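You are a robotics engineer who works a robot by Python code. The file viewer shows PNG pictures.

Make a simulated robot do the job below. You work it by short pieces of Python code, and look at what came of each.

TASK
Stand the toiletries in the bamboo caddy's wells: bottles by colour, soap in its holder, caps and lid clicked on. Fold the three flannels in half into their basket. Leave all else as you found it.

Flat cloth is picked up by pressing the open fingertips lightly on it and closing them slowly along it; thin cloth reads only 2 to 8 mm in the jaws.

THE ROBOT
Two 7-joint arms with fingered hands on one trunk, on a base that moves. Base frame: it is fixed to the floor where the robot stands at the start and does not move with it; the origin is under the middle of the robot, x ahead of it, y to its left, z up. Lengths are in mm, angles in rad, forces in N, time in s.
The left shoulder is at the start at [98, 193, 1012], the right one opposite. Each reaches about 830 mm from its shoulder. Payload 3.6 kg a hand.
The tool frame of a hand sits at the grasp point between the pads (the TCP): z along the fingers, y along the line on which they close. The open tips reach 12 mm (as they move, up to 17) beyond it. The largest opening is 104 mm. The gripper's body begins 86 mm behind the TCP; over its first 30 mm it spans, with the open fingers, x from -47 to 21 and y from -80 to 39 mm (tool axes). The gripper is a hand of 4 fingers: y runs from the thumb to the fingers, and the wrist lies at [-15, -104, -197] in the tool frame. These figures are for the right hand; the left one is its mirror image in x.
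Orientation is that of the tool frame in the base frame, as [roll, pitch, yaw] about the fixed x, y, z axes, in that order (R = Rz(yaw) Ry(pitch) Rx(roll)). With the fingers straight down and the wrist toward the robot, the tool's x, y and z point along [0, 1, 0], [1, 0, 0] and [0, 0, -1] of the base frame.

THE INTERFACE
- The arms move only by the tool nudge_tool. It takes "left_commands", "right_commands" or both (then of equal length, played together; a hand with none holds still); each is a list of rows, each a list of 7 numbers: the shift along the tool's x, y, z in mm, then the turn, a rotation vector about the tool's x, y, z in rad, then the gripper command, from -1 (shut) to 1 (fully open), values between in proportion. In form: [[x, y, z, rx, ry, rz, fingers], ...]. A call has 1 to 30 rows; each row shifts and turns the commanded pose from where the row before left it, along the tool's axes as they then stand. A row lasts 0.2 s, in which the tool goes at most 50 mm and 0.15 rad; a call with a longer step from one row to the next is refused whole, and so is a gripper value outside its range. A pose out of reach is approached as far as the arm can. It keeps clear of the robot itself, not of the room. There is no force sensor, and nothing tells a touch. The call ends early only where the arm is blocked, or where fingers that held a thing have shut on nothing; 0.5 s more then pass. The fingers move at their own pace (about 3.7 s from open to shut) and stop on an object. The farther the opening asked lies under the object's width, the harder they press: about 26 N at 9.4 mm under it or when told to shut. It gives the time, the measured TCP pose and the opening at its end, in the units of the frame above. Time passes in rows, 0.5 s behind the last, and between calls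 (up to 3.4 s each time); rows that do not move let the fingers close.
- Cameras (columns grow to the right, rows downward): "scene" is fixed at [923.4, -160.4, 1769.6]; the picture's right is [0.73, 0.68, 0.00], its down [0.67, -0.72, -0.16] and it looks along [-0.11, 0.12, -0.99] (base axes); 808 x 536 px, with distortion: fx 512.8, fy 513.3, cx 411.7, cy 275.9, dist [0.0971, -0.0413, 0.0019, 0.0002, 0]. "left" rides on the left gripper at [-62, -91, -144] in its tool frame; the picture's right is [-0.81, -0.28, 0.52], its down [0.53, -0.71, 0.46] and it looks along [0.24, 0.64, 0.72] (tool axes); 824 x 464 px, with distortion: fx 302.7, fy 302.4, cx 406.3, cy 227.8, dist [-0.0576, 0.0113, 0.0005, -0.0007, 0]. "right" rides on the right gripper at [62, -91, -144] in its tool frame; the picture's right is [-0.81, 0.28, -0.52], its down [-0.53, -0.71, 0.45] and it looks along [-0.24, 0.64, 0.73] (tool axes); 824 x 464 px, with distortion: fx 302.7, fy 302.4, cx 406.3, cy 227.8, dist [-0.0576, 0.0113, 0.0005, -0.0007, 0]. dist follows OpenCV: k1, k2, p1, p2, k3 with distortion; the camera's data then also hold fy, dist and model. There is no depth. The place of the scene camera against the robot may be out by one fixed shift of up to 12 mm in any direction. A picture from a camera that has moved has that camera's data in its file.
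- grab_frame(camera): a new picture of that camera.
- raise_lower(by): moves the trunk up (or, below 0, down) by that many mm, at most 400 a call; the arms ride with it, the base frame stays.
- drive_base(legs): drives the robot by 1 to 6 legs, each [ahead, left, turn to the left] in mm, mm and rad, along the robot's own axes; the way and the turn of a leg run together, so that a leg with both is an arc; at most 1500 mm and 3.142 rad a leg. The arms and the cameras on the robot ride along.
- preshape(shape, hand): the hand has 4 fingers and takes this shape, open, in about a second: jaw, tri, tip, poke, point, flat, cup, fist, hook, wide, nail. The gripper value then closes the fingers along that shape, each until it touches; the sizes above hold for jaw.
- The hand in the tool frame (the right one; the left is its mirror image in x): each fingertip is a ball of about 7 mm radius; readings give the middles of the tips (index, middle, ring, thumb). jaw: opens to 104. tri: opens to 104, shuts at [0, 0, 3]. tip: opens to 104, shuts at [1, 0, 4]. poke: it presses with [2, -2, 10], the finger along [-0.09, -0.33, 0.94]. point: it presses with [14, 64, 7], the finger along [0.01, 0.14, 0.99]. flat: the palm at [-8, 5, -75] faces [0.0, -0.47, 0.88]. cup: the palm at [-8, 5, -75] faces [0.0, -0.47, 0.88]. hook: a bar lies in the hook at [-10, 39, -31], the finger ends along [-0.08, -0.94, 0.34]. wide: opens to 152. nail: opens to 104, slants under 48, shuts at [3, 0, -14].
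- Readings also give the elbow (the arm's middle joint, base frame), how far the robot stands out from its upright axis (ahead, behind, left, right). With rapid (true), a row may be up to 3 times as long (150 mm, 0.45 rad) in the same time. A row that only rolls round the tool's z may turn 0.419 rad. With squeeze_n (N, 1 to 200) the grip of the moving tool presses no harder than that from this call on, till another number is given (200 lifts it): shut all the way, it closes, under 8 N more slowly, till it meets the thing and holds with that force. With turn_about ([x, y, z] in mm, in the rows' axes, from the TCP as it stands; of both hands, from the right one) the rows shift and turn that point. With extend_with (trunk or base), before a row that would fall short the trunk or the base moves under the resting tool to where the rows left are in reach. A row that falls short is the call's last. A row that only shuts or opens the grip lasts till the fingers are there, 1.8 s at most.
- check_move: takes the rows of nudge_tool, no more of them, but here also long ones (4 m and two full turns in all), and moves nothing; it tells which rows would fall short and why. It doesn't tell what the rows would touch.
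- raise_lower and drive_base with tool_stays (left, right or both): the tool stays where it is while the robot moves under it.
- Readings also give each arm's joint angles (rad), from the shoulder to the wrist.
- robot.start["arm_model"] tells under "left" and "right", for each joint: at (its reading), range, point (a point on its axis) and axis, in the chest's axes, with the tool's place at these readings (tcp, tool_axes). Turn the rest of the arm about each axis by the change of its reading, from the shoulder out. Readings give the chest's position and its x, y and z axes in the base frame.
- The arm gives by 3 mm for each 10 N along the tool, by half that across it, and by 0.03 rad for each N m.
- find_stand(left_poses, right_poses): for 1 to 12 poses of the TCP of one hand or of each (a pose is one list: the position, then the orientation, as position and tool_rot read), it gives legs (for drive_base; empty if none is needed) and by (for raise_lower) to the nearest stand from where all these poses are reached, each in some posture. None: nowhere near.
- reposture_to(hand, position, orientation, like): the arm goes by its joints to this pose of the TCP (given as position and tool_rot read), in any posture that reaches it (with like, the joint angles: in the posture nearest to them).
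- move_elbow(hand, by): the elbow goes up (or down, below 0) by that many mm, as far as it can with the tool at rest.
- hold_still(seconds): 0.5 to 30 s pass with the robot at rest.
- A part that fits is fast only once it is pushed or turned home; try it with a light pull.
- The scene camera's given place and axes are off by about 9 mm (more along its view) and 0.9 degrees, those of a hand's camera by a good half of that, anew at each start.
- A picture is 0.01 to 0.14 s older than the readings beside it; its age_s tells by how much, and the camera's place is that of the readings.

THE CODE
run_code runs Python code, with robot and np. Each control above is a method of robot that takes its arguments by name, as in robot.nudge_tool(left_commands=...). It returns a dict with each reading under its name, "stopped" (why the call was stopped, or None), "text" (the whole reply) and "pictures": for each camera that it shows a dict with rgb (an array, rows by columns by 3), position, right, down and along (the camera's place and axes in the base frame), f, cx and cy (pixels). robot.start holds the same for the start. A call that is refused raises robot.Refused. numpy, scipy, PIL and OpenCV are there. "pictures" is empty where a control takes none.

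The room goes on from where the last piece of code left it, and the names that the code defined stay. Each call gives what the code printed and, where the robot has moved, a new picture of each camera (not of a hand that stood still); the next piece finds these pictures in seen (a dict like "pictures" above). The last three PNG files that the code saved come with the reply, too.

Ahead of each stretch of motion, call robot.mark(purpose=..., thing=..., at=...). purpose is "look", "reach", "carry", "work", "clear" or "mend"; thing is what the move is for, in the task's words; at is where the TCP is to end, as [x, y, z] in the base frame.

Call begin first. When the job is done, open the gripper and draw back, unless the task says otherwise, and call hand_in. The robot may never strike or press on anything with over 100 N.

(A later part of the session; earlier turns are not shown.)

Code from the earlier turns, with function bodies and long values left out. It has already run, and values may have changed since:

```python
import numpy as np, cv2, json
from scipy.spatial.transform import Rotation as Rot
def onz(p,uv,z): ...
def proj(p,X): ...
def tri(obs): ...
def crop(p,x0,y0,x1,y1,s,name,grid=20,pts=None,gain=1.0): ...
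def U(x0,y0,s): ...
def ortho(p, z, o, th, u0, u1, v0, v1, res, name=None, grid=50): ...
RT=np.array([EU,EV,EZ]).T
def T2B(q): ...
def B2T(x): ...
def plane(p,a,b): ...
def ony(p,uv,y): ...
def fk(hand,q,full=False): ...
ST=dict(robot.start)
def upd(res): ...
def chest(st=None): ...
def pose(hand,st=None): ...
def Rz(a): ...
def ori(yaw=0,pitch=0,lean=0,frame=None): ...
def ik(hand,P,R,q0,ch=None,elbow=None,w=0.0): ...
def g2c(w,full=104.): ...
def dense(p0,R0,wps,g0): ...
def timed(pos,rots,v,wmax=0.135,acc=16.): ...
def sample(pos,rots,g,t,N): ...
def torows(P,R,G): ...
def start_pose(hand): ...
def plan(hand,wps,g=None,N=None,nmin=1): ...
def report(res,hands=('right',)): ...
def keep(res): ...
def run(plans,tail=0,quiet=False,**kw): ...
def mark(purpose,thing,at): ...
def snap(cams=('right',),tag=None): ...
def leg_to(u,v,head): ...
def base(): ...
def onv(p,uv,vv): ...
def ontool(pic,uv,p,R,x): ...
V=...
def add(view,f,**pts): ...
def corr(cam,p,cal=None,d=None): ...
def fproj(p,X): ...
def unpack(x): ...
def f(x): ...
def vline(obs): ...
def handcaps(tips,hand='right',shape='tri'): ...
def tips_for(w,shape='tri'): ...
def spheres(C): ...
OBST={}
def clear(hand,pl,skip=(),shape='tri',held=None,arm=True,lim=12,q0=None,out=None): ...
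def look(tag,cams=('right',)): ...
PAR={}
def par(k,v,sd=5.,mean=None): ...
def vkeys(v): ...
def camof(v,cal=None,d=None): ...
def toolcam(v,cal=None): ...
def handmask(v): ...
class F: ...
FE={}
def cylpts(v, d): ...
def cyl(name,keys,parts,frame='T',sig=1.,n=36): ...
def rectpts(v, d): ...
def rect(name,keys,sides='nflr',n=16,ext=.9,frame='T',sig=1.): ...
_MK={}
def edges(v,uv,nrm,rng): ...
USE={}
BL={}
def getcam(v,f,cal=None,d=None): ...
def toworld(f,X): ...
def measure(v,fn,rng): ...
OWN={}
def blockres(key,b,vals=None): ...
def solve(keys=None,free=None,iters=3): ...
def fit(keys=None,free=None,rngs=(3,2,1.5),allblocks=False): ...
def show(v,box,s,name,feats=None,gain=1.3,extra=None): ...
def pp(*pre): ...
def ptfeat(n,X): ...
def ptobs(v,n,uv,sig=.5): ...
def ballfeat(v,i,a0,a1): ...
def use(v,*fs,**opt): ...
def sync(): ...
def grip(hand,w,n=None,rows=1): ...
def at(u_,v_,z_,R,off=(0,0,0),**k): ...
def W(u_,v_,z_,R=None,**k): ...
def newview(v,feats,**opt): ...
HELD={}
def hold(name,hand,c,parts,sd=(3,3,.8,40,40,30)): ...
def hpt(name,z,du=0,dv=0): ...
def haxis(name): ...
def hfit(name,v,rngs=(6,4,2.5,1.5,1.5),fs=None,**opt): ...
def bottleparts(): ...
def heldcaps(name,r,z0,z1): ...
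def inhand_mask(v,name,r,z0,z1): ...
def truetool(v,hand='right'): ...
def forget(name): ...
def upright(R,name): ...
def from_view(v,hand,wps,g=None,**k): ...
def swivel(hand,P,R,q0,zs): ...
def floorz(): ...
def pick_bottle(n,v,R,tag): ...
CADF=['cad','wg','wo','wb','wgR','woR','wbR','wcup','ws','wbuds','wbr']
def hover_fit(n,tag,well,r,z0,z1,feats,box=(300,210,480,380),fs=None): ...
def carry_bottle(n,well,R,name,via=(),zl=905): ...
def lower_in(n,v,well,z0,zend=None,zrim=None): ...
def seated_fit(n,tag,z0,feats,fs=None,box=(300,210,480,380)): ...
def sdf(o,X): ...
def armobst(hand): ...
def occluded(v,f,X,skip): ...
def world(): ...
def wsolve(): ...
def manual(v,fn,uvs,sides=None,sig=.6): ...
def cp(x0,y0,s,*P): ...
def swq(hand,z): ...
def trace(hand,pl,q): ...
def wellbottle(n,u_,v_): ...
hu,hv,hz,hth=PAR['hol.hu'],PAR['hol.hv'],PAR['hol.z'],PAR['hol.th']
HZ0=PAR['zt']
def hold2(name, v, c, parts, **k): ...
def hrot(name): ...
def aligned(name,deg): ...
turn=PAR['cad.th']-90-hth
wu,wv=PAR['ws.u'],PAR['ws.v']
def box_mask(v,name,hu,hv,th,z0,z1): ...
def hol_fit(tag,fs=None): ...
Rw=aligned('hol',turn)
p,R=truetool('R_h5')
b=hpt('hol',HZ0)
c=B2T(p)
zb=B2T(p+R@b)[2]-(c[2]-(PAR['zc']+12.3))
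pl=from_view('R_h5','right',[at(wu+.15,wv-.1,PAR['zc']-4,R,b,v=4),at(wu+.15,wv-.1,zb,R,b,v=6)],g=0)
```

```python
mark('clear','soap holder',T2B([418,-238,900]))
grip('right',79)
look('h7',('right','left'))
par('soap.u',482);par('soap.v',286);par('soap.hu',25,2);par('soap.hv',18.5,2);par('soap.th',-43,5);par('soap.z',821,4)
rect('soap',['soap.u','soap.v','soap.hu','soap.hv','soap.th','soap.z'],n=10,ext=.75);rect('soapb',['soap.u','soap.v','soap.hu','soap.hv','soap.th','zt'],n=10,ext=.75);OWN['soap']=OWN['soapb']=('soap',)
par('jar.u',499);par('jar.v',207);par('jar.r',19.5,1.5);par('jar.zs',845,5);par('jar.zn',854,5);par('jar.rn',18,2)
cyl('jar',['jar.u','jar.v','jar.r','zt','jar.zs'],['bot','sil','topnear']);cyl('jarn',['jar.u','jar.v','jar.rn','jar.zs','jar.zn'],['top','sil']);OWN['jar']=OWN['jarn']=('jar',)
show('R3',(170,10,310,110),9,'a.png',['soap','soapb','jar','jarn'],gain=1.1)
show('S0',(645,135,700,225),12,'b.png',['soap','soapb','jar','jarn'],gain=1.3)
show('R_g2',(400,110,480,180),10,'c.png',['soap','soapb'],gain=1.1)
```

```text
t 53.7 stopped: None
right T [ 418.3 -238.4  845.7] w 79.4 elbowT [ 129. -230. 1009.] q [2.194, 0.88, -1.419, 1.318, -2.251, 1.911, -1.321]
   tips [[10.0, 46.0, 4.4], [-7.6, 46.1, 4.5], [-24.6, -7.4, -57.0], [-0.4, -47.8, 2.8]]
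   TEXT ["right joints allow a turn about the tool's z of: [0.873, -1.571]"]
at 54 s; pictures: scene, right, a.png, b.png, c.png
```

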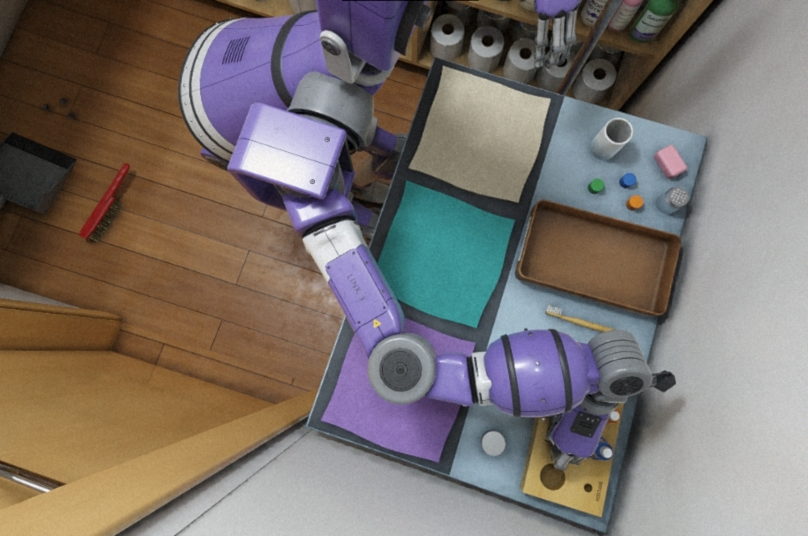

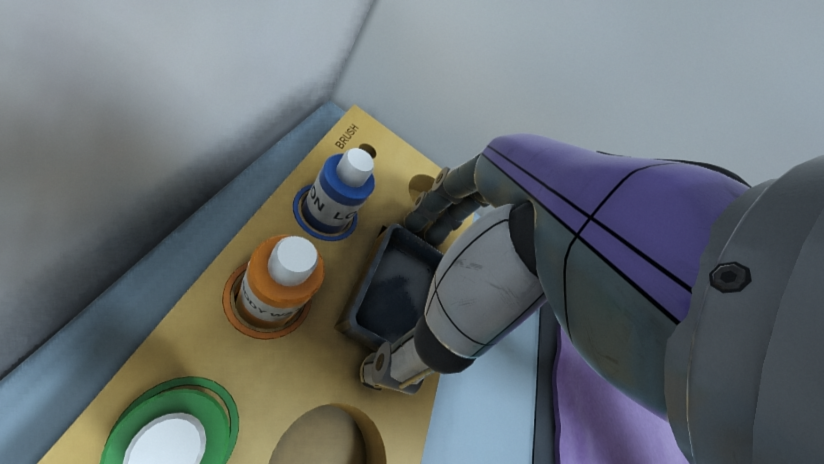

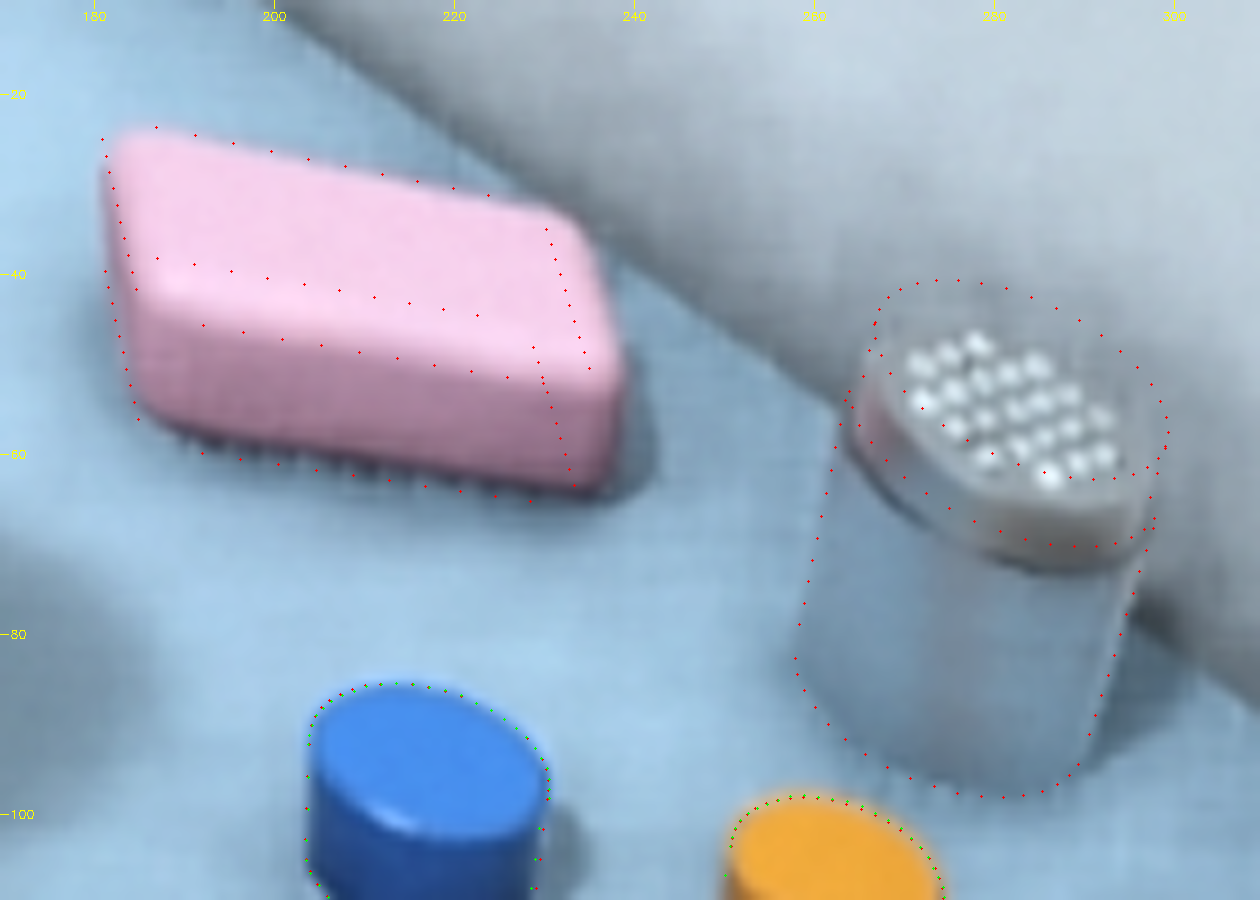

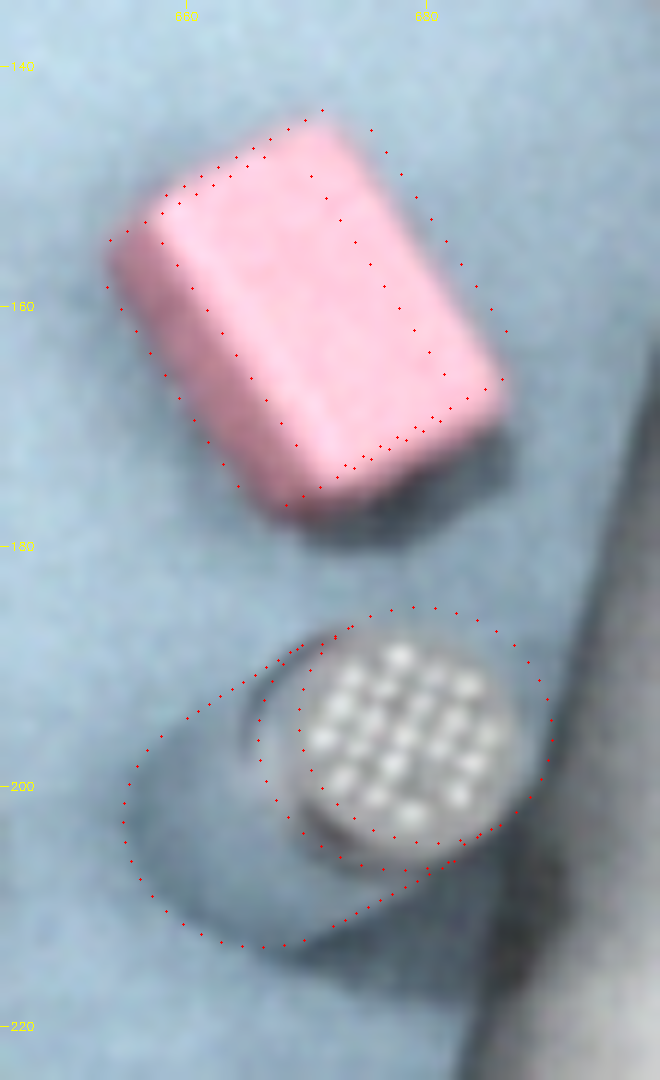

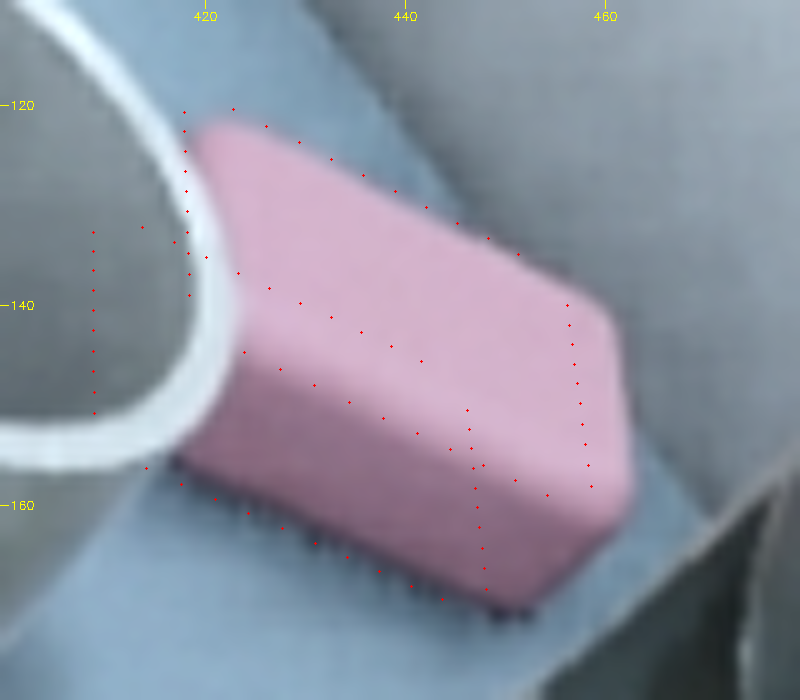

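```python
fit([k for k in USE if k[0]=='R_g2' and not k[1].startswith('h')]+[] ,lambda k:k.startswith('R_g2:'))
use('R_g2','cup','cupi');fit([k for k in USE if k[0]=='R_g2' and not k[1].startswith('h')],lambda k:k.startswith('R_g2:'))
par('soap.z',821,4);par('soap.zb',804,1.0);rect('soapb',['soap.u','soap.v','soap.hu','soap.hv','soap.th','soap.zb'],n=10,ext=.75)
par('jar.zs',841,5);par('jar.zn',849,5)
for it in range(3):
    manual('R3','soap',cp(170,10,9,(200,137),(480,197),(588,245),(620,345),(230,318),(540,371)),'llffrr');manual('R3','soapb',cp(170,10,9,(105,230),(130,370),(220,440),(540,492)),'nnrr')
    manual('S0','soap',cp(645,135,12,(380,178),(485,350),(190,178),(280,128),(380,485),(470,435)),'llnnff',.4);manual('S0','soapb',cp(645,135,12,(125,310),(230,490)),'rr',.4)
    manual('R_g2','soap',cp(400,110,10,(300,143),(560,277),(622,350),(635,470)),'llff');manual('R_g2','soapb',cp(400,110,10,(220,487),(440,590)),'rr')
    manual('R3','jar',cp(170,10,9,(800,600),(820,490),(1125,620),(1105,700),(830,720),(920,780),(1030,795),(870,480),(960,550),(1080,578)),sig=.8)
    manual('R3','jarn',cp(170,10,9,(895,420),(980,480),(1080,505),(1145,470),(868,370),(1140,520),(858,420)),sig=.8)
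    manual('S0','jar',cp(645,135,12,(125,820),(160,735),(150,900),(250,945),(380,905),(240,740),(300,645),(330,862)),sig=.5)
    manual('S0','jarn',cp(645,135,12,(520,740),(480,830),(400,850),(300,740),(400,632),(490,665)),sig=.5)
    solve({k for k in BL if k[1].startswith(('soap','jar'))},lambda k:k.startswith(('soap.','jar.')))
pp('soap','jar')
OBST['soap']=('box',PAR['soap.u'],PAR['soap.v'],PAR['soap.hu'],PAR['soap.hv'],PAR['soap.th'],803,PAR['soap.z'])
OBST['jar']=('cyl',PAR['jar.u'],PAR['jar.v'],19.5,803,PAR['jar.zn']+2)
OBST['holder']=('box',417.2,-237.4,24,36,2.3,812,844.5)
for n,m in(('gC','gC'),('bC','bC'),('oC','oC')): OBST[n]=('cyl',PAR[n+'.u'],PAR[n+'.v'],12.2,803,820)
def probe(hand,P,R,w,q0,skip=(),shape='tri',held=None):
    tp=np.array(tips_for(w,shape),float)
    if hand=='left': tp[:,0]*=-1
    Sp=spheres(handcaps(tp,hand)+(held or []));X=B2T(P+Sp[:,:3]@R.T);q,e,E,Wp=ik(hand,P,R,q0)
    A=np.array([B2T(E+(Wp-E)*s) for s in(0,.25,.5,.75,1)]);X=np.r_[X,A];rad=np.r_[Sp[:,3],70,60,72,62,55]
    d={k:round(float((sdf(o,X)-rad).min()),1) for k,o in OBST.items() if k not in skip}
    return {k:v for k,v in sorted(d.items(),key=lambda x:x[1]) if v<15},round(e,1),q.round(2)
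qg=np.array([2.1,.53,-1.2,1.6,-2.05,1.5,-2.0])
for nm,yaw,w in(('long',PAR['soap.th'],62),('short',PAR['soap.th']+90,46)):
    for pi,le in((0,0),(0,-8),(0,10),(6,0)):
        print(nm,pi,le,*probe('right',T2B([PAR['soap.u'],PAR['soap.v'],819]),ori(yaw,pi,le),w,qg,('soap',)))
```

```text
soap.u=481.74±0.56  soap.v=282.48±0.43  soap.hu=27.19±0.28  soap.hv=16.83±0.39  soap.th=-44.10±0.85  soap.z=823.56±0.53  jar.u=499.40±0.51  jar.v=207.25±0.36  jar.r=19.85±0.34  jar.zs=840.26±0.76  jar.zn=848.20±0.79  jar.rn=16.90±0.31  soap.zb=805.33±0.67
long 0 0 {'table': 3.8, 'jar': 6.9, 'lefthand': 14.8} 5.3 [ 2.23 -0.4  -1.57  0.45 -2.21  1.6  -1.53]
long 0 -8 {'jar': 2.4, 'table': 2.5} 0.0 [ 2.16 -0.24 -1.43  0.77 -2.39  1.64 -1.36]
long 0 10 {'table': 3.4, 'jar': 11.2, 'lefthand': 14.0} 32.9 [ 2.23 -0.4  -1.57  0.45 -2.21  1.69 -1.62]
long 6 0 {'table': 0.3, 'lefthand': 4.6, 'jar': 8.6} 5.1 [ 2.21 -0.4  -1.57  0.51 -2.33  1.64 -1.47]
short 0 0 {'table': 3.8, 'back': 12.7} 0.7 [ 2.27  0.11 -1.65  1.01 -1.58  0.89 -3.  ]
short 0 -8 {'table': 2.5, 'back': 5.2} 13.4 [ 2.2   0.15 -1.52  1.02 -1.57  0.93 -3.  ]
short 0 10 {'table': 3.4} 0.0 [ 2.11  0.09 -1.35  1.11 -2.06  1.11 -2.94]
short 6 0 {'table': 1.1} 0.0 [ 2.03  0.16 -1.25  1.15 -1.97  1.01 -2.98]
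at 54 s; pictures: none, as the robot has not moved
```

```python
def neckobst(n,u_,v_,capped=False):
    OBST[n]=('cyl',u_,v_,13.8,812,871.5);OBST[n+'n']=('cyl',u_,v_,12.2 if capped else 7.8,812,890 if capped else 883)
for n in('bB','oB','gB'): neckobst(n,PAR['W'+n+'.u'],PAR['W'+n+'.v'])
for k in FE:
    if k.startswith('W') : OWN[k]=(k[1:3],k[1:3]+'n')
pp('W')
qn=np.array(ST['right_joint angles'])
for yaw,le,pi in((2.3,0,0),(2.3,6,0),(2.3,10,0),(-3,6,0),(2.3,6,4)):
    for dv in(0,7):
        print(yaw,le,pi,dv,*probe('right',T2B([417.2+1,-237.4+dv,856]),ori(yaw,pi,le),42,np.array([2.1,1.,-1.2,1.5,-2,1.2,-2.8]),('holder',)))
for le,pi in((6,0),(6,4),(8,0)):
    print('pick',le,pi,*probe('right',T2B([PAR['soap.u'],PAR['soap.v'],820]),ori(46,pi,le),46,qg,('soap',)))
    print('lift',le,pi,*probe('right',T2B([PAR['soap.u']-10,PAR['soap.v'],880]),ori(46,pi,le),46,qg,('soap',)))
```

```text
WbB.u=478.71±0.08  WbB.v=-255.59±0.39  W.zs=872.66±0.47  W.zn=883.37±0.32  W.l0=842.61±0.63  W.l1=864.69±0.53  WoB.u=476.02±0.05  WoB.v=-196.73±0.16  WgB.u=473.08±0.10  WgB.v=-137.74±0.05
2.3 0 0 0 {'bB': -1.4, 'bBn': 0.8, 'caddy': 10.1} 0.0 [ 2.02  1.25 -1.17  1.5  -1.78  1.14 -2.93]
2.3 0 0 7 {'bB': 3.0, 'bBn': 6.0, 'caddy': 10.1, 'oB': 13.2} 0.0 [ 2.02  1.24 -1.17  1.52 -1.79  1.14 -2.9 ]
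2.3 6 0 0 {'bB': 0.0, 'bBn': 3.5, 'caddy': 10.3} 0.0 [ 2.04  1.24 -1.2   1.56 -1.9   1.17 -2.88]
2.3 6 0 7 {'bB': 4.6, 'bBn': 9.0, 'caddy': 10.3, 'oB': 11.9} 0.0 [ 2.04  1.23 -1.2   1.58 -1.91  1.18 -2.86]
2.3 10 0 0 {'bB': 1.0, 'bBn': 5.0, 'caddy': 9.7} 0.0 [ 2.05  1.23 -1.22  1.59 -1.97  1.19 -2.85]
2.3 10 0 7 {'bB': 5.8, 'caddy': 9.7, 'bBn': 10.6, 'oB': 11.2, 'oBn': 13.7} 0.0 [ 2.05  1.23 -1.22  1.61 -1.98  1.2  -2.83]
-3 6 0 0 {'bB': -1.4, 'bBn': 0.9, 'caddy': 10.3} 0.0 [ 2.05  1.23 -1.21  1.58 -1.96  1.21 -2.75]
-3 6 0 7 {'bB': 2.3, 'bBn': 5.6, 'caddy': 10.3, 'oB': 13.2} 0.0 [ 2.05  1.22 -1.21  1.6  -1.97  1.21 -2.73]
2.3 6 4 0 {'bB': 2.2, 'bBn': 5.3, 'caddy': 8.7} 0.0 [ 2.02  1.29 -1.2   1.62 -1.92  1.08 -2.85]
2.3 6 4 7 {'bB': 6.4, 'caddy': 8.7, 'bBn': 10.4, 'oB': 13.1} 0.0 [ 2.02  1.28 -1.2   1.64 -1.93  1.09 -2.82]
pick 6 0 {'table': 4.9} 0.0 [ 2.09  0.09 -1.3   1.07 -2.01  1.11 -2.99]
lift 6 0 {} 0.0 [ 2.18  0.09 -1.25  1.11 -1.97  1.22 -2.97]
pick 6 4 {'table': 3.2} 0.0 [ 2.07  0.14 -1.31  1.16 -2.04  1.04 -2.94]
lift 6 4 {} 0.0 [ 2.16  0.15 -1.26  1.2  -1.99  1.15 -2.93]
pick 8 0 {'table': 4.6} 0.0 [ 2.1   0.09 -1.32  1.09 -2.03  1.11 -2.97]
lift 8 0 {} 0.0 [ 2.19  0.09 -1.27  1.13 -1.99  1.22 -2.96]
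at 54 s; pictures: none, as the robot has not moved
```

```python
Rs=ori(PAR['soap.th']+90,2,8);OFFS=(-6,-1.5,0)
p,R=pose('right');c=B2T(p);su,sv=PAR['soap.u'],PAR['soap.v']
pl=plan('right',[W(c[0],c[1],900,R,v=30,b=30),W(415,-130,925,ori(-55),b=80,g=66),W(440,150,915,ori(25,2,6),b=80,g=52),at(su-8,sv-5,885,Rs,OFFS,b=25,g=48),at(su,sv,848,Rs,OFFS,v=22,g=48)])
q=clear('right',pl,lim=25)
print(robot.check_move(right_commands=torows(*pl))['text'])
```

```text
clear {'back': (20.7, 23), 'soap': (15.4, 23), 'caddy': (0.0, 0), 'holder': (1.3, 0)} rows 23 ikerr 0.0 elbow [ 219.  -13. 1003.] q [ 2.18  0.11 -1.39  1.14 -1.97  1.08 -2.92]
every row is in reach
right fingertips at the last pose, as now bent (base frame): [[1026.0, 477.0, 844.0], [1042.0, 472.0, 846.0], [1032.0, 417.0, 907.0], [1003.0, 386.0, 843.0]]
at 54 s; pictures: scene
```

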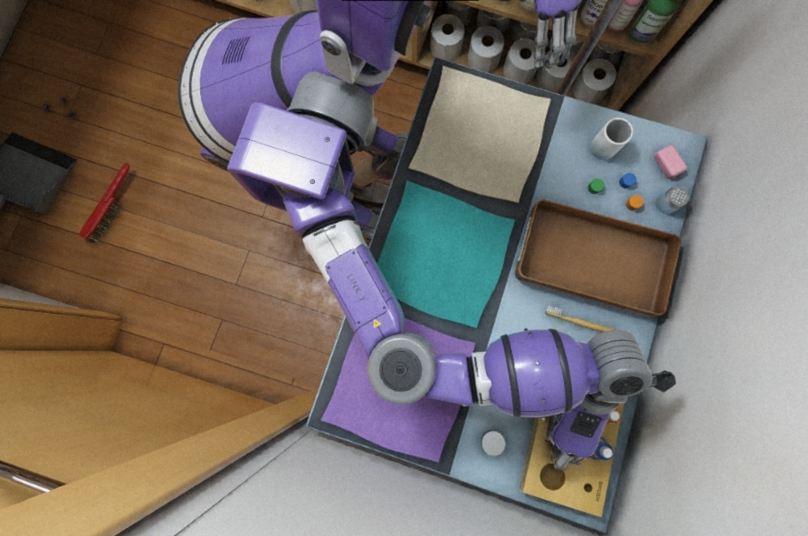

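```python
mark('reach','soap',at(su,sv,820,Rs,OFFS)['p'])
run({'right':pl})
look('s1',('right','scene'))
for k,x in zip(('u','v','hu','hv','th'),(266,-15,272,371,0)): par('tab.'+k,x,3 if k!='th' else .3)
rect('tab',['tab.u','tab.v','tab.hu','tab.hv','tab.th','zt'],'fl',n=60,ext=.98)
newview('R_s1',['cup','cupi','bC','gC','oC','mat'])
fit([k for k in USE if k[0]=='R_s1'],free=lambda k:k.startswith('R_s1:'))
pp('R_s1')
show('R_s1',(290,200,480,400),5,'a.png',['soap','soapb','jar','jarn'],gain=1.1)
crop(V['S_s1'][1],520,340,650,520,6,'b.png')
```

```text
right rows 23 err [-0.69  0.71 -0.02] [ 0.01  0.44 -0.05]
t 58.8 stopped: None
right T [477.8 288.4 847.2] w 48.6 elbowT [ 219.  -13. 1015.] q [2.227, 0.113, -1.468, 1.133, -1.895, 1.035, -2.899]
   tips [[8.8, 31.2, 4.4], [-9.2, 31.8, 2.9], [-24.9, -7.5, -54.7], [-0.9, -31.9, 2.6]]
   TEXT ["right joints allow a turn about the tool's z of: [1.396, 0.0]"]
R_s1:0=0.34±0.11  R_s1:1=-0.02±0.13  R_s1:2=-0.80±0.17  R_s1:3=0.00±0.91  R_s1:4=1.24±0.88  R_s1:5=-0.64±0.88
at 59 s; pictures: scene, right, a.png, b.png
```

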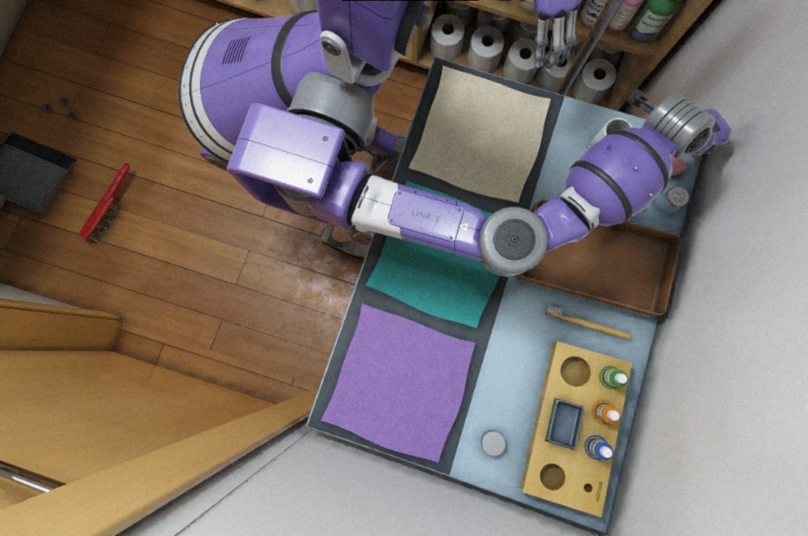

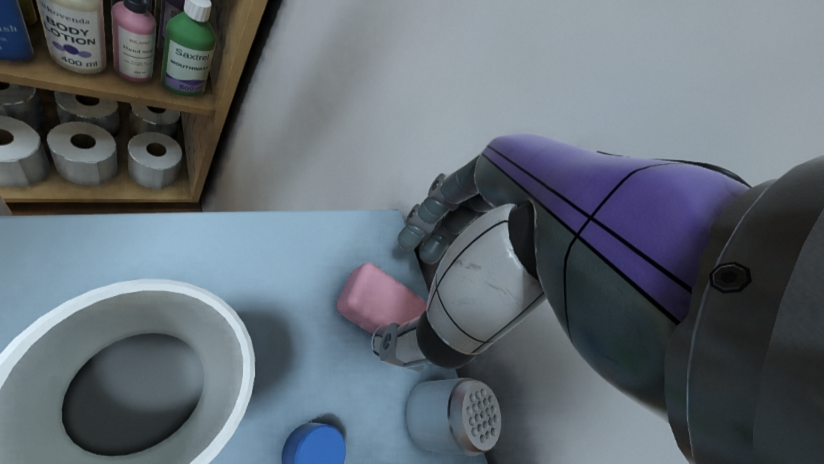

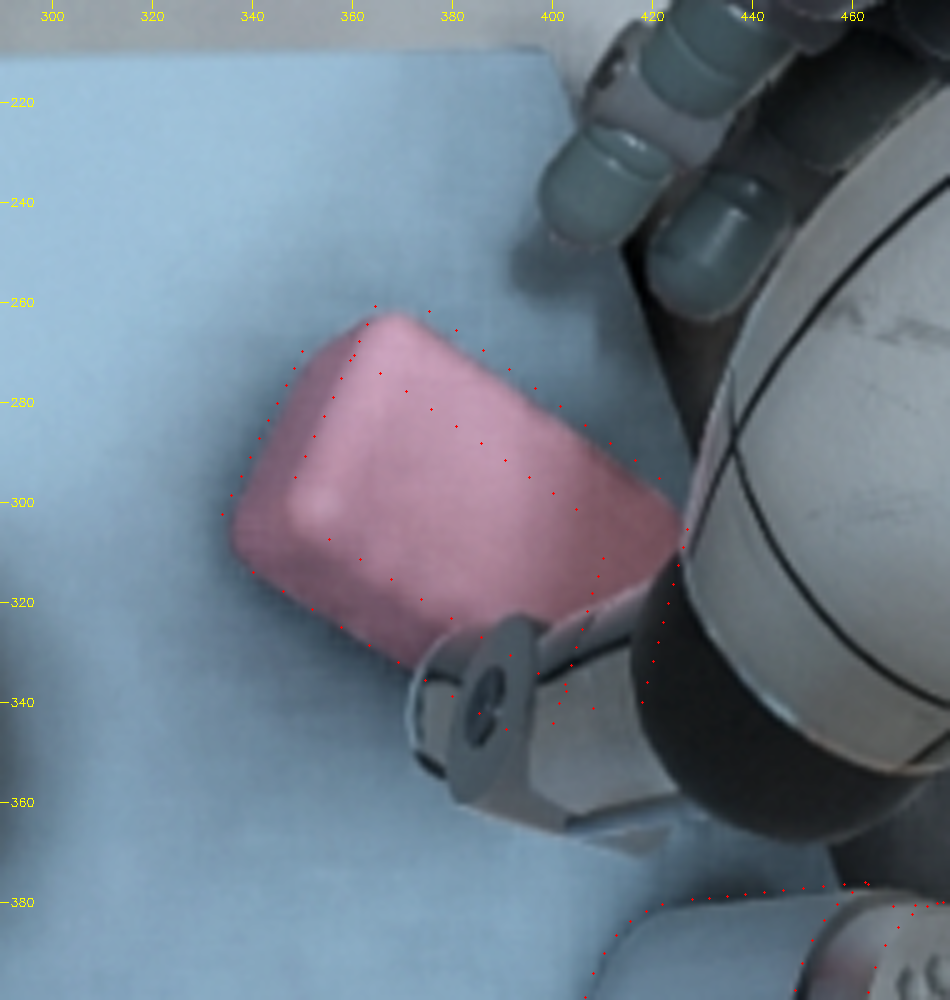

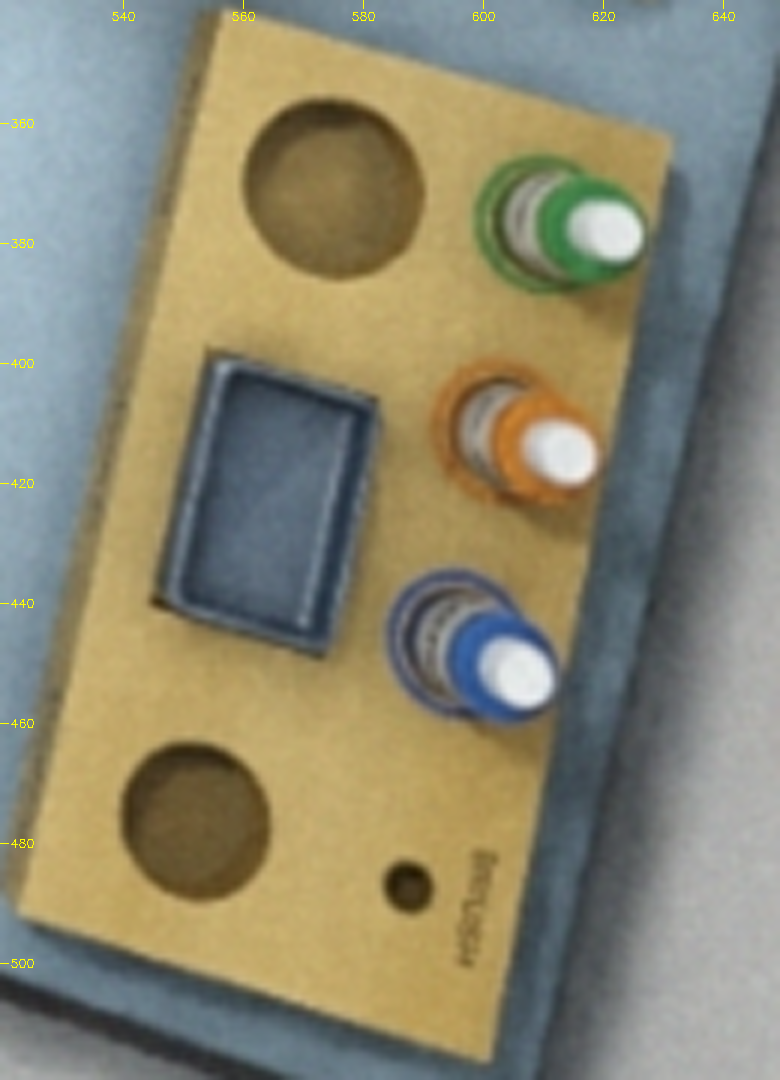

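```python
for it in range(2):
    manual('R_s1','soap',cp(290,200,5,(450,341),(550,408),(640,470)),'lll',.5);manual('R_s1','soapb',cp(290,200,5,(292,383),(245,485),(270,586),(390,660)),'nnrr',.5)
    solve({k for k in BL if k[1].startswith('soap')},lambda k:k.startswith('soap.'))
pp('soap')
show('R_s1',(395,365,515,464),9,'a.png',['jar','jarn'],gain=1.3)
su,sv=PAR['soap.u'],PAR['soap.v'];Rs=ori(min(46,PAR['soap.th']+90),2,8)
pl=from_view('R_s1','right',[at(su,sv,PAR['zt']+15.5,Rs,OFFS,v=14)])
clear('right',pl,lim=15,skip=('soap',))
run({'right':pl});grip('right',0,12)
look('s2');newview('R_s2',['cup','cupi','bC','gC','oC','mat'])
fit([k for k in USE if k[0]=='R_s2'],free=lambda k:k.startswith('R_s2:'))
show('R_s2',(320,200,480,380),5,'b.png',['soap','soapb'],gain=1.1)
```

```text
soap.u=481.19±0.35  soap.v=281.84±0.21  soap.hu=26.82±0.25  soap.hv=16.45±0.25  soap.th=-43.88±0.62  soap.z=824.00±0.45  soap.zb=805.78±0.53
clear {'back': (20.1, 0), 'table': (1.8, 3)} rows 3 ikerr 0.0 elbow [ 219.  -17. 1000.] q [ 2.18  0.12 -1.5   1.15 -1.94  0.99 -2.88]
right rows 3 err [-0.46  0.4   0.61] [ 0.09 -0.04  0.37]
t 59.7 stopped: None
right T [477.5 287.5 818.2] w 48.6 elbowT [ 219.  -18. 1000.] q [2.18, 0.126, -1.494, 1.154, -1.937, 0.983, -2.882]
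   tips [[8.8, 31.2, 4.4], [-9.2, 31.8, 2.9], [-24.9, -7.5, -54.7], [-0.9, -31.9, 2.6]]
   TEXT ["right joints allow a turn about the tool's z of: [1.396, 0.0]"]
t 61.4 stopped: None
right T [477.5 287.7 818.3] w 29.2 elbowT [ 220.  -17. 1000.] q [2.18, 0.126, -1.494, 1.154, -1.937, 0.983, -2.882]
   tips [[8.6, 20.8, 4.4], [-8.4, 20.8, 3.8], [-25.1, -7.7, -61.2], [0.3, -23.0, 3.0]]
   TEXT ["right joints allow a turn about the tool's z of: [1.396, 0.0]"]
at 61 s; pictures: scene, right, a.png, b.png
```

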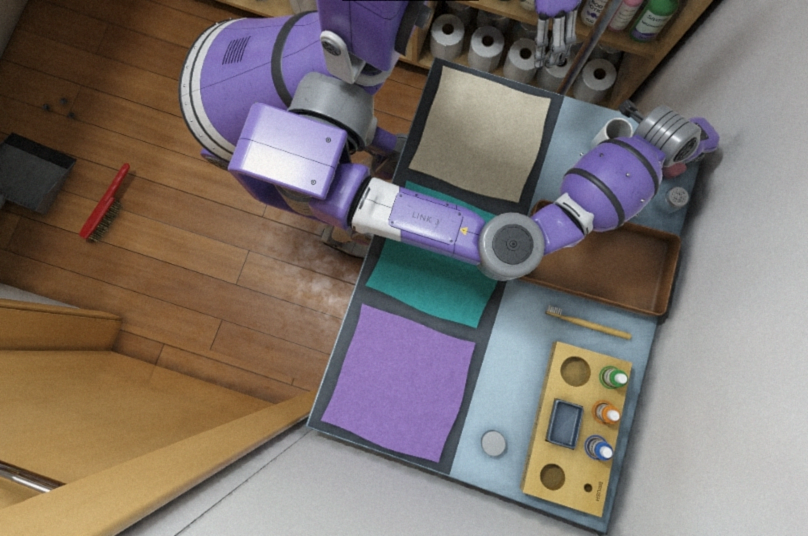

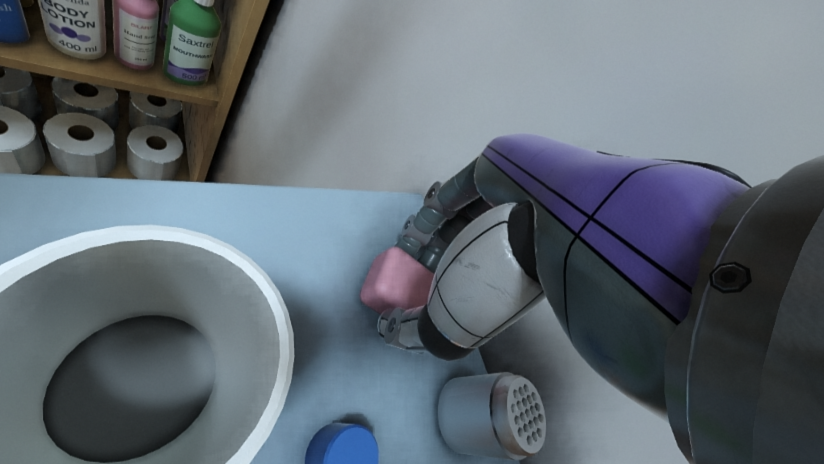

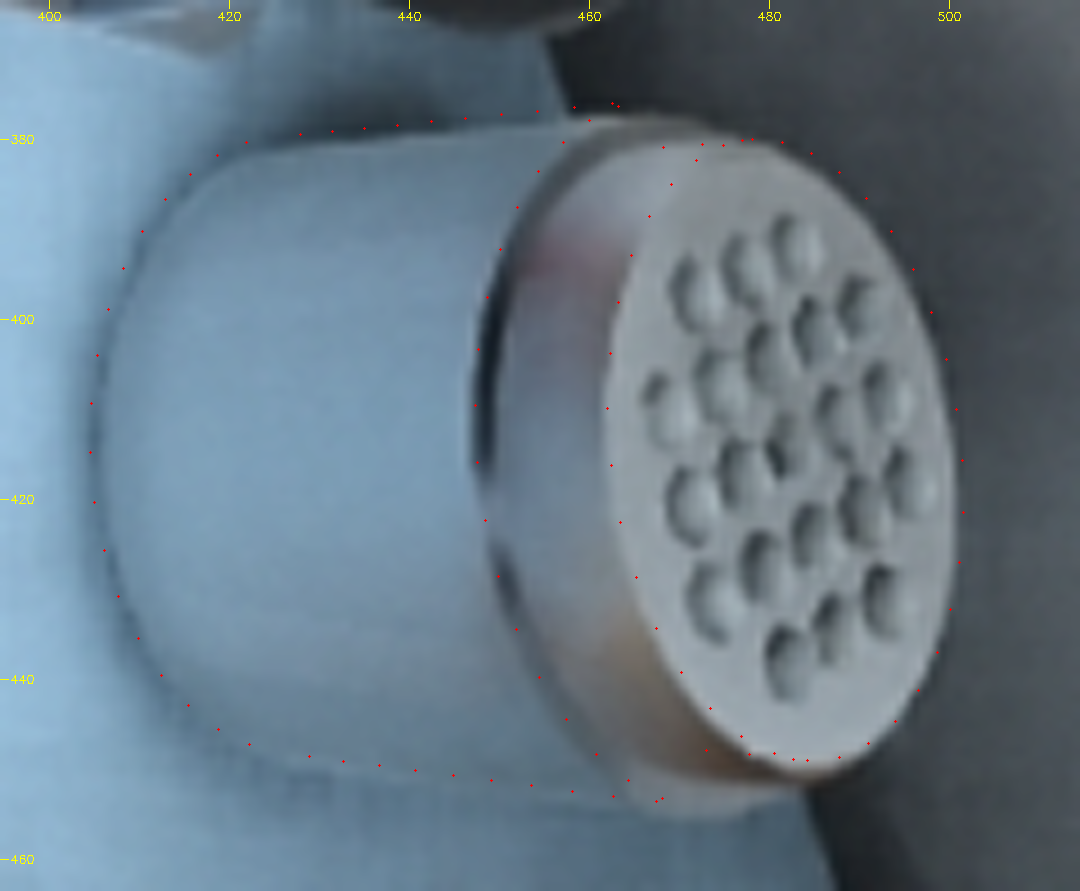

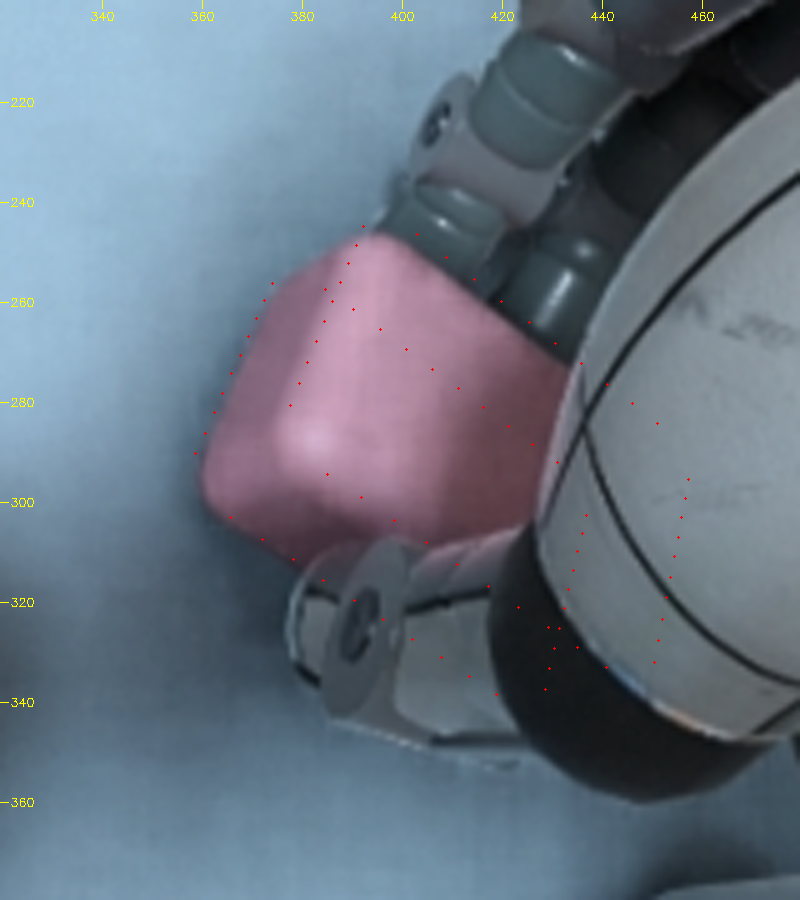

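```python
SZ0=PAR['zt'];shu,shv,sth=PAR['soap.hu'],PAR['soap.hv'],PAR['soap.th']
hold2('soap','R_s2',[PAR['soap.u'],PAR['soap.v'],814],[('rect',shu,shv,sth,PAR['soap.zb'],'nr',.7),('rect',shu,shv,sth,PAR['soap.z'],'l',.7)],sd=(1.5,1.5,.6,25,25,25))
hfit('soap','R_s2',rngs=(2,1.5,1.5),gmin=5)
OBST.pop('soap');sturn=PAR['cad.th']-90-sth
Rw=aligned('soap',sturn);b=hpt('soap',SZ0);wu,wv=PAR['ws.u'],PAR['ws.v']
p,R=pose('right');c=B2T(p)
pl=plan('right',[W(c[0]-4,c[1],895,R,v=30,b=35),W(420,60,915,aligned('soap',sturn*.6),b=80),at(wu-8,wv+25,893,Rw,b,b=25),at(wu,wv,853,Rw,b,v=18)],g=0)
hc=[(hpt('soap',SZ0+10,s_*12,-s_*11.5),hpt('soap',SZ0+11,s_*12,-s_*11.5),15) for s_ in(-1,0,1)]
q=clear('right',(pl[0],pl[1],pl[2]*0+29),held=hc,skip=('table',),lim=20)
print(robot.check_move(right_commands=torows(*pl))['text'])
```

```text
h_soap.x=0.51±0.49  h_soap.y=-0.47±0.31  h_soap.z=0.05±0.58  h_soap.a=-5.27±24.28  h_soap.b=4.98±23.92  h_soap.c=18.77±15.47
clear {'back': (22.4, 0), 'rwall': (30.5, 18), 'caddy': (13.6, 18), 'bB': (11.7, 18), 'oB': (18.7, 18), 'holder': (3.5, 18), 'bBn': (13.8, 18)} rows 18 ikerr 0.0 elbow [  29. -298. 1018.] q [ 2.26  1.27 -1.46  1.63 -1.91  1.11 -2.78]
every row is in reach
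right fingertips at the last pose, as now bent (base frame): [[1195.0, -49.0, 866.0], [1203.0, -65.0, 868.0], [1178.0, -85.0, 934.0], [1159.0, -76.0, 866.0]]
at 61 s; pictures: scene
```

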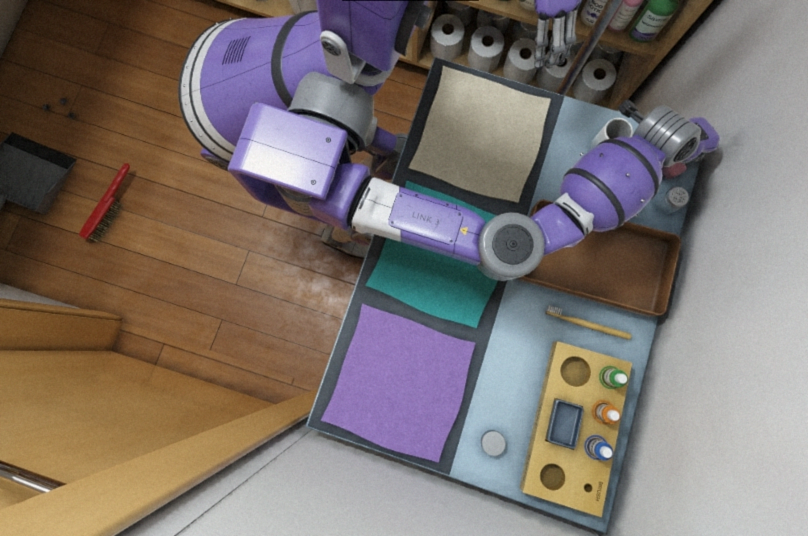

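```python
mark('carry','soap',at(wu,wv,842,Rw,b)['p'])
run({'right':pl})
look('s3',('right',));vv='R_s3';newview(vv,[f for f in CADF if f!='ws']+['WgBn','WgBl','WoBn','WoBl'])
forget('soap');hfit('soap',vv,rngs=(3,2,1.5),gmin=5)
box_mask(vv,'soap',shu+2,shv+2,sth,SZ0,825)
fit([k for k in USE if k[0]==vv and not k[1].startswith(('h_','W'))],free=lambda k:k.startswith(vv+':'))
p,R=truetool(vv);print('bottom',B2T(p+R@hpt('soap',SZ0)),'rot',Rot.from_matrix(RT.T@R@hrot('soap')@Rz(np.radians(-sturn))).as_rotvec()*1000)
par('Hh.u',wu,1);par('Hh.v',wv,1);par('Hh.th',PAR['cad.th']-90,1);par('Hh.z',844.5,1)
rect('Hh',['Hh.u','Hh.v','hol.hu','hol.hv','Hh.th','Hh.z'],n=12,ext=.72);rect('Hhi',['Hh.u','Hh.v','hol.iu','hol.iv','Hh.th','Hh.z'],n=12,ext=.72)
show(vv,(300,170,480,380),5,'a.png',['Hh','Hhi'])
```

```text
right rows 18 err [-2.28  0.06  1.84] [-0.04  0.15 -0.43]
t 65.6 stopped: None
right T [ 416.6 -230.9  870. ] w 28.7 elbowT [  28. -297. 1020.] q [2.225, 1.269, -1.428, 1.635, -1.927, 1.117, -2.773]
   tips [[9.1, 20.2, 4.4], [-8.4, 20.8, 3.8], [-25.6, -3.7, -65.3], [-1.2, -23.3, 2.1]]
   TEXT ["right joints allow a turn about the tool's z of: [2.618, 0.0]"]
h_soap.x=0.17±0.46  h_soap.y=-1.28±0.24  h_soap.z=-0.00±0.58  h_soap.a=-7.70±24.11  h_soap.b=5.79±23.50  h_soap.c=26.94±12.78
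bottom [ 414.51 -237.01  854.95] rot [-1.72  4.06  0.92]
at 66 s; pictures: scene, right, a.png
```

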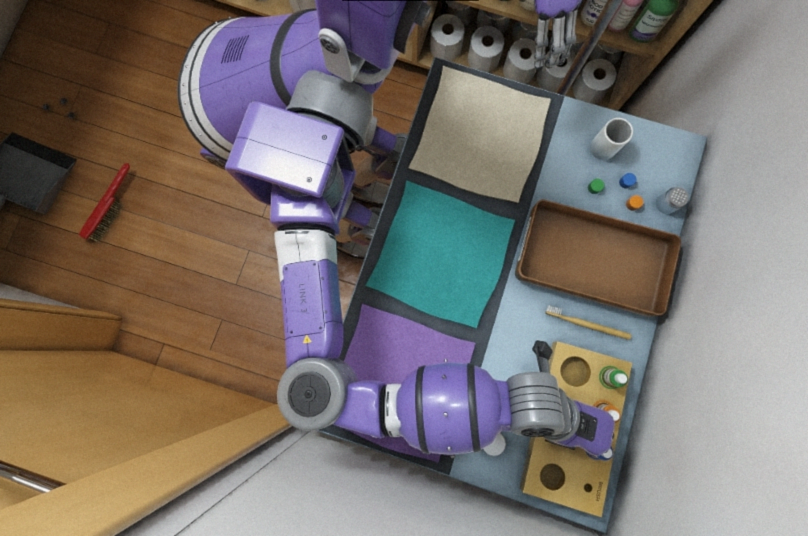

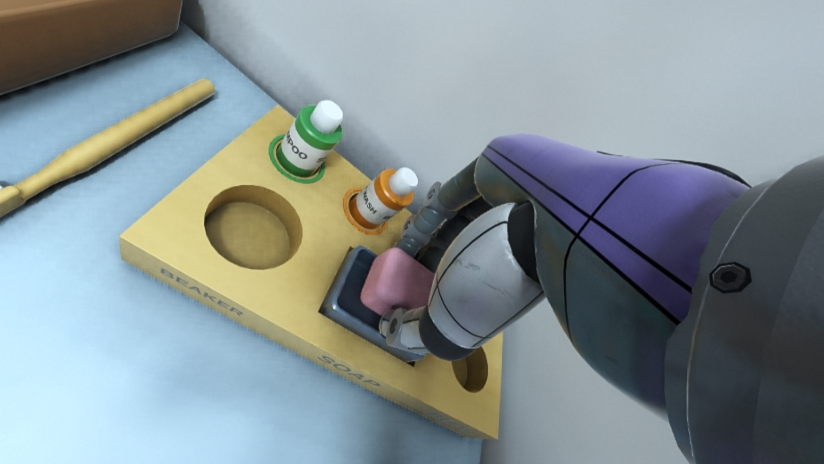

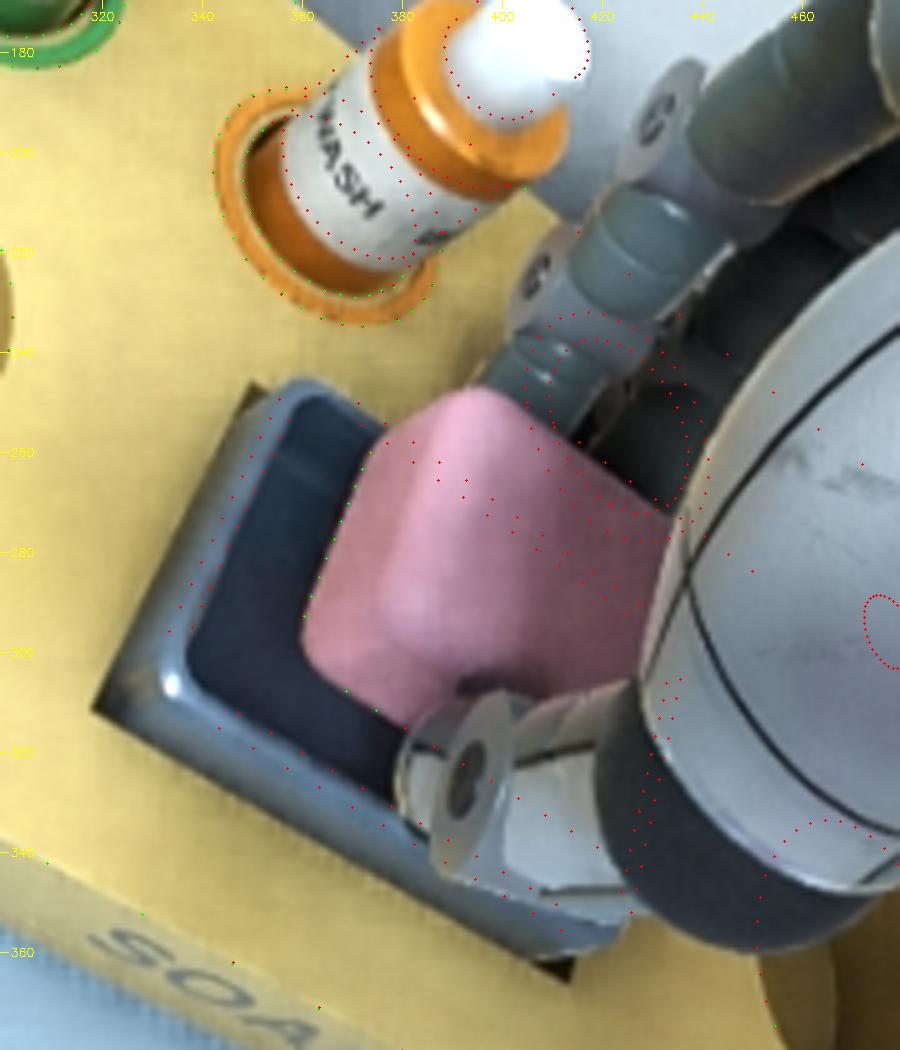

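```python
fit([k for k in USE if k[0]==vv and k[1].startswith('W')],free=lambda k:k.startswith('W'),allblocks=True);pp('W')
p,R=truetool(vv);b=hpt('soap',SZ0)
pl=from_view(vv,'right',[at(wu-.2,wv,848,R,b,v=6,b=3),at(wu-.2,wv,841.8,R,b,v=5)],g=0)
run({'right':pl})
mark('clear','soap',T2B([418,-231,910]))
grip('right',39)
look('s4',('right','left'))
crop(V['R_s4'][1],300,170,480,380,5,'a.png',gain=1.2)
```

```text
WbB.u=478.03±0.05  WbB.v=-256.87±0.06  W.zs=871.46±0.08  W.zn=882.76±0.06  W.l0=841.23±0.08  W.l1=863.51±0.07  WoB.u=475.49±0.04  WoB.v=-197.56±0.04  WgB.u=473.04±0.04  WgB.v=-137.51±0.02
right rows 3 err [-0.66 -0.46 -0.11] [-0.06  0.05 -0.07]
t 66.6 stopped: None
right T [ 418.9 -231.1  856.9] w 28.7 elbowT [  28. -298. 1016.] q [2.199, 1.267, -1.436, 1.63, -1.943, 1.084, -2.763]
   tips [[9.1, 20.2, 4.4], [-8.4, 20.8, 3.8], [-25.6, -3.7, -65.3], [-1.2, -23.3, 2.1]]
   TEXT ["right joints allow a turn about the tool's z of: [2.618, 0.0]"]
t 68.1 stopped: None
right T [ 418.9 -231.   857.1] w 39.4 elbowT [  28. -298. 1016.] q [2.199, 1.267, -1.436, 1.63, -1.943, 1.086, -2.763]
   tips [[9.3, 26.1, 3.7], [-9.5, 27.4, 4.2], [-24.9, -7.5, -57.6], [0.5, -27.6, 3.9]]
   TEXT ["right joints allow a turn about the tool's z of: [2.618, 0.0]"]
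at 68 s; pictures: scene, right, a.png
```

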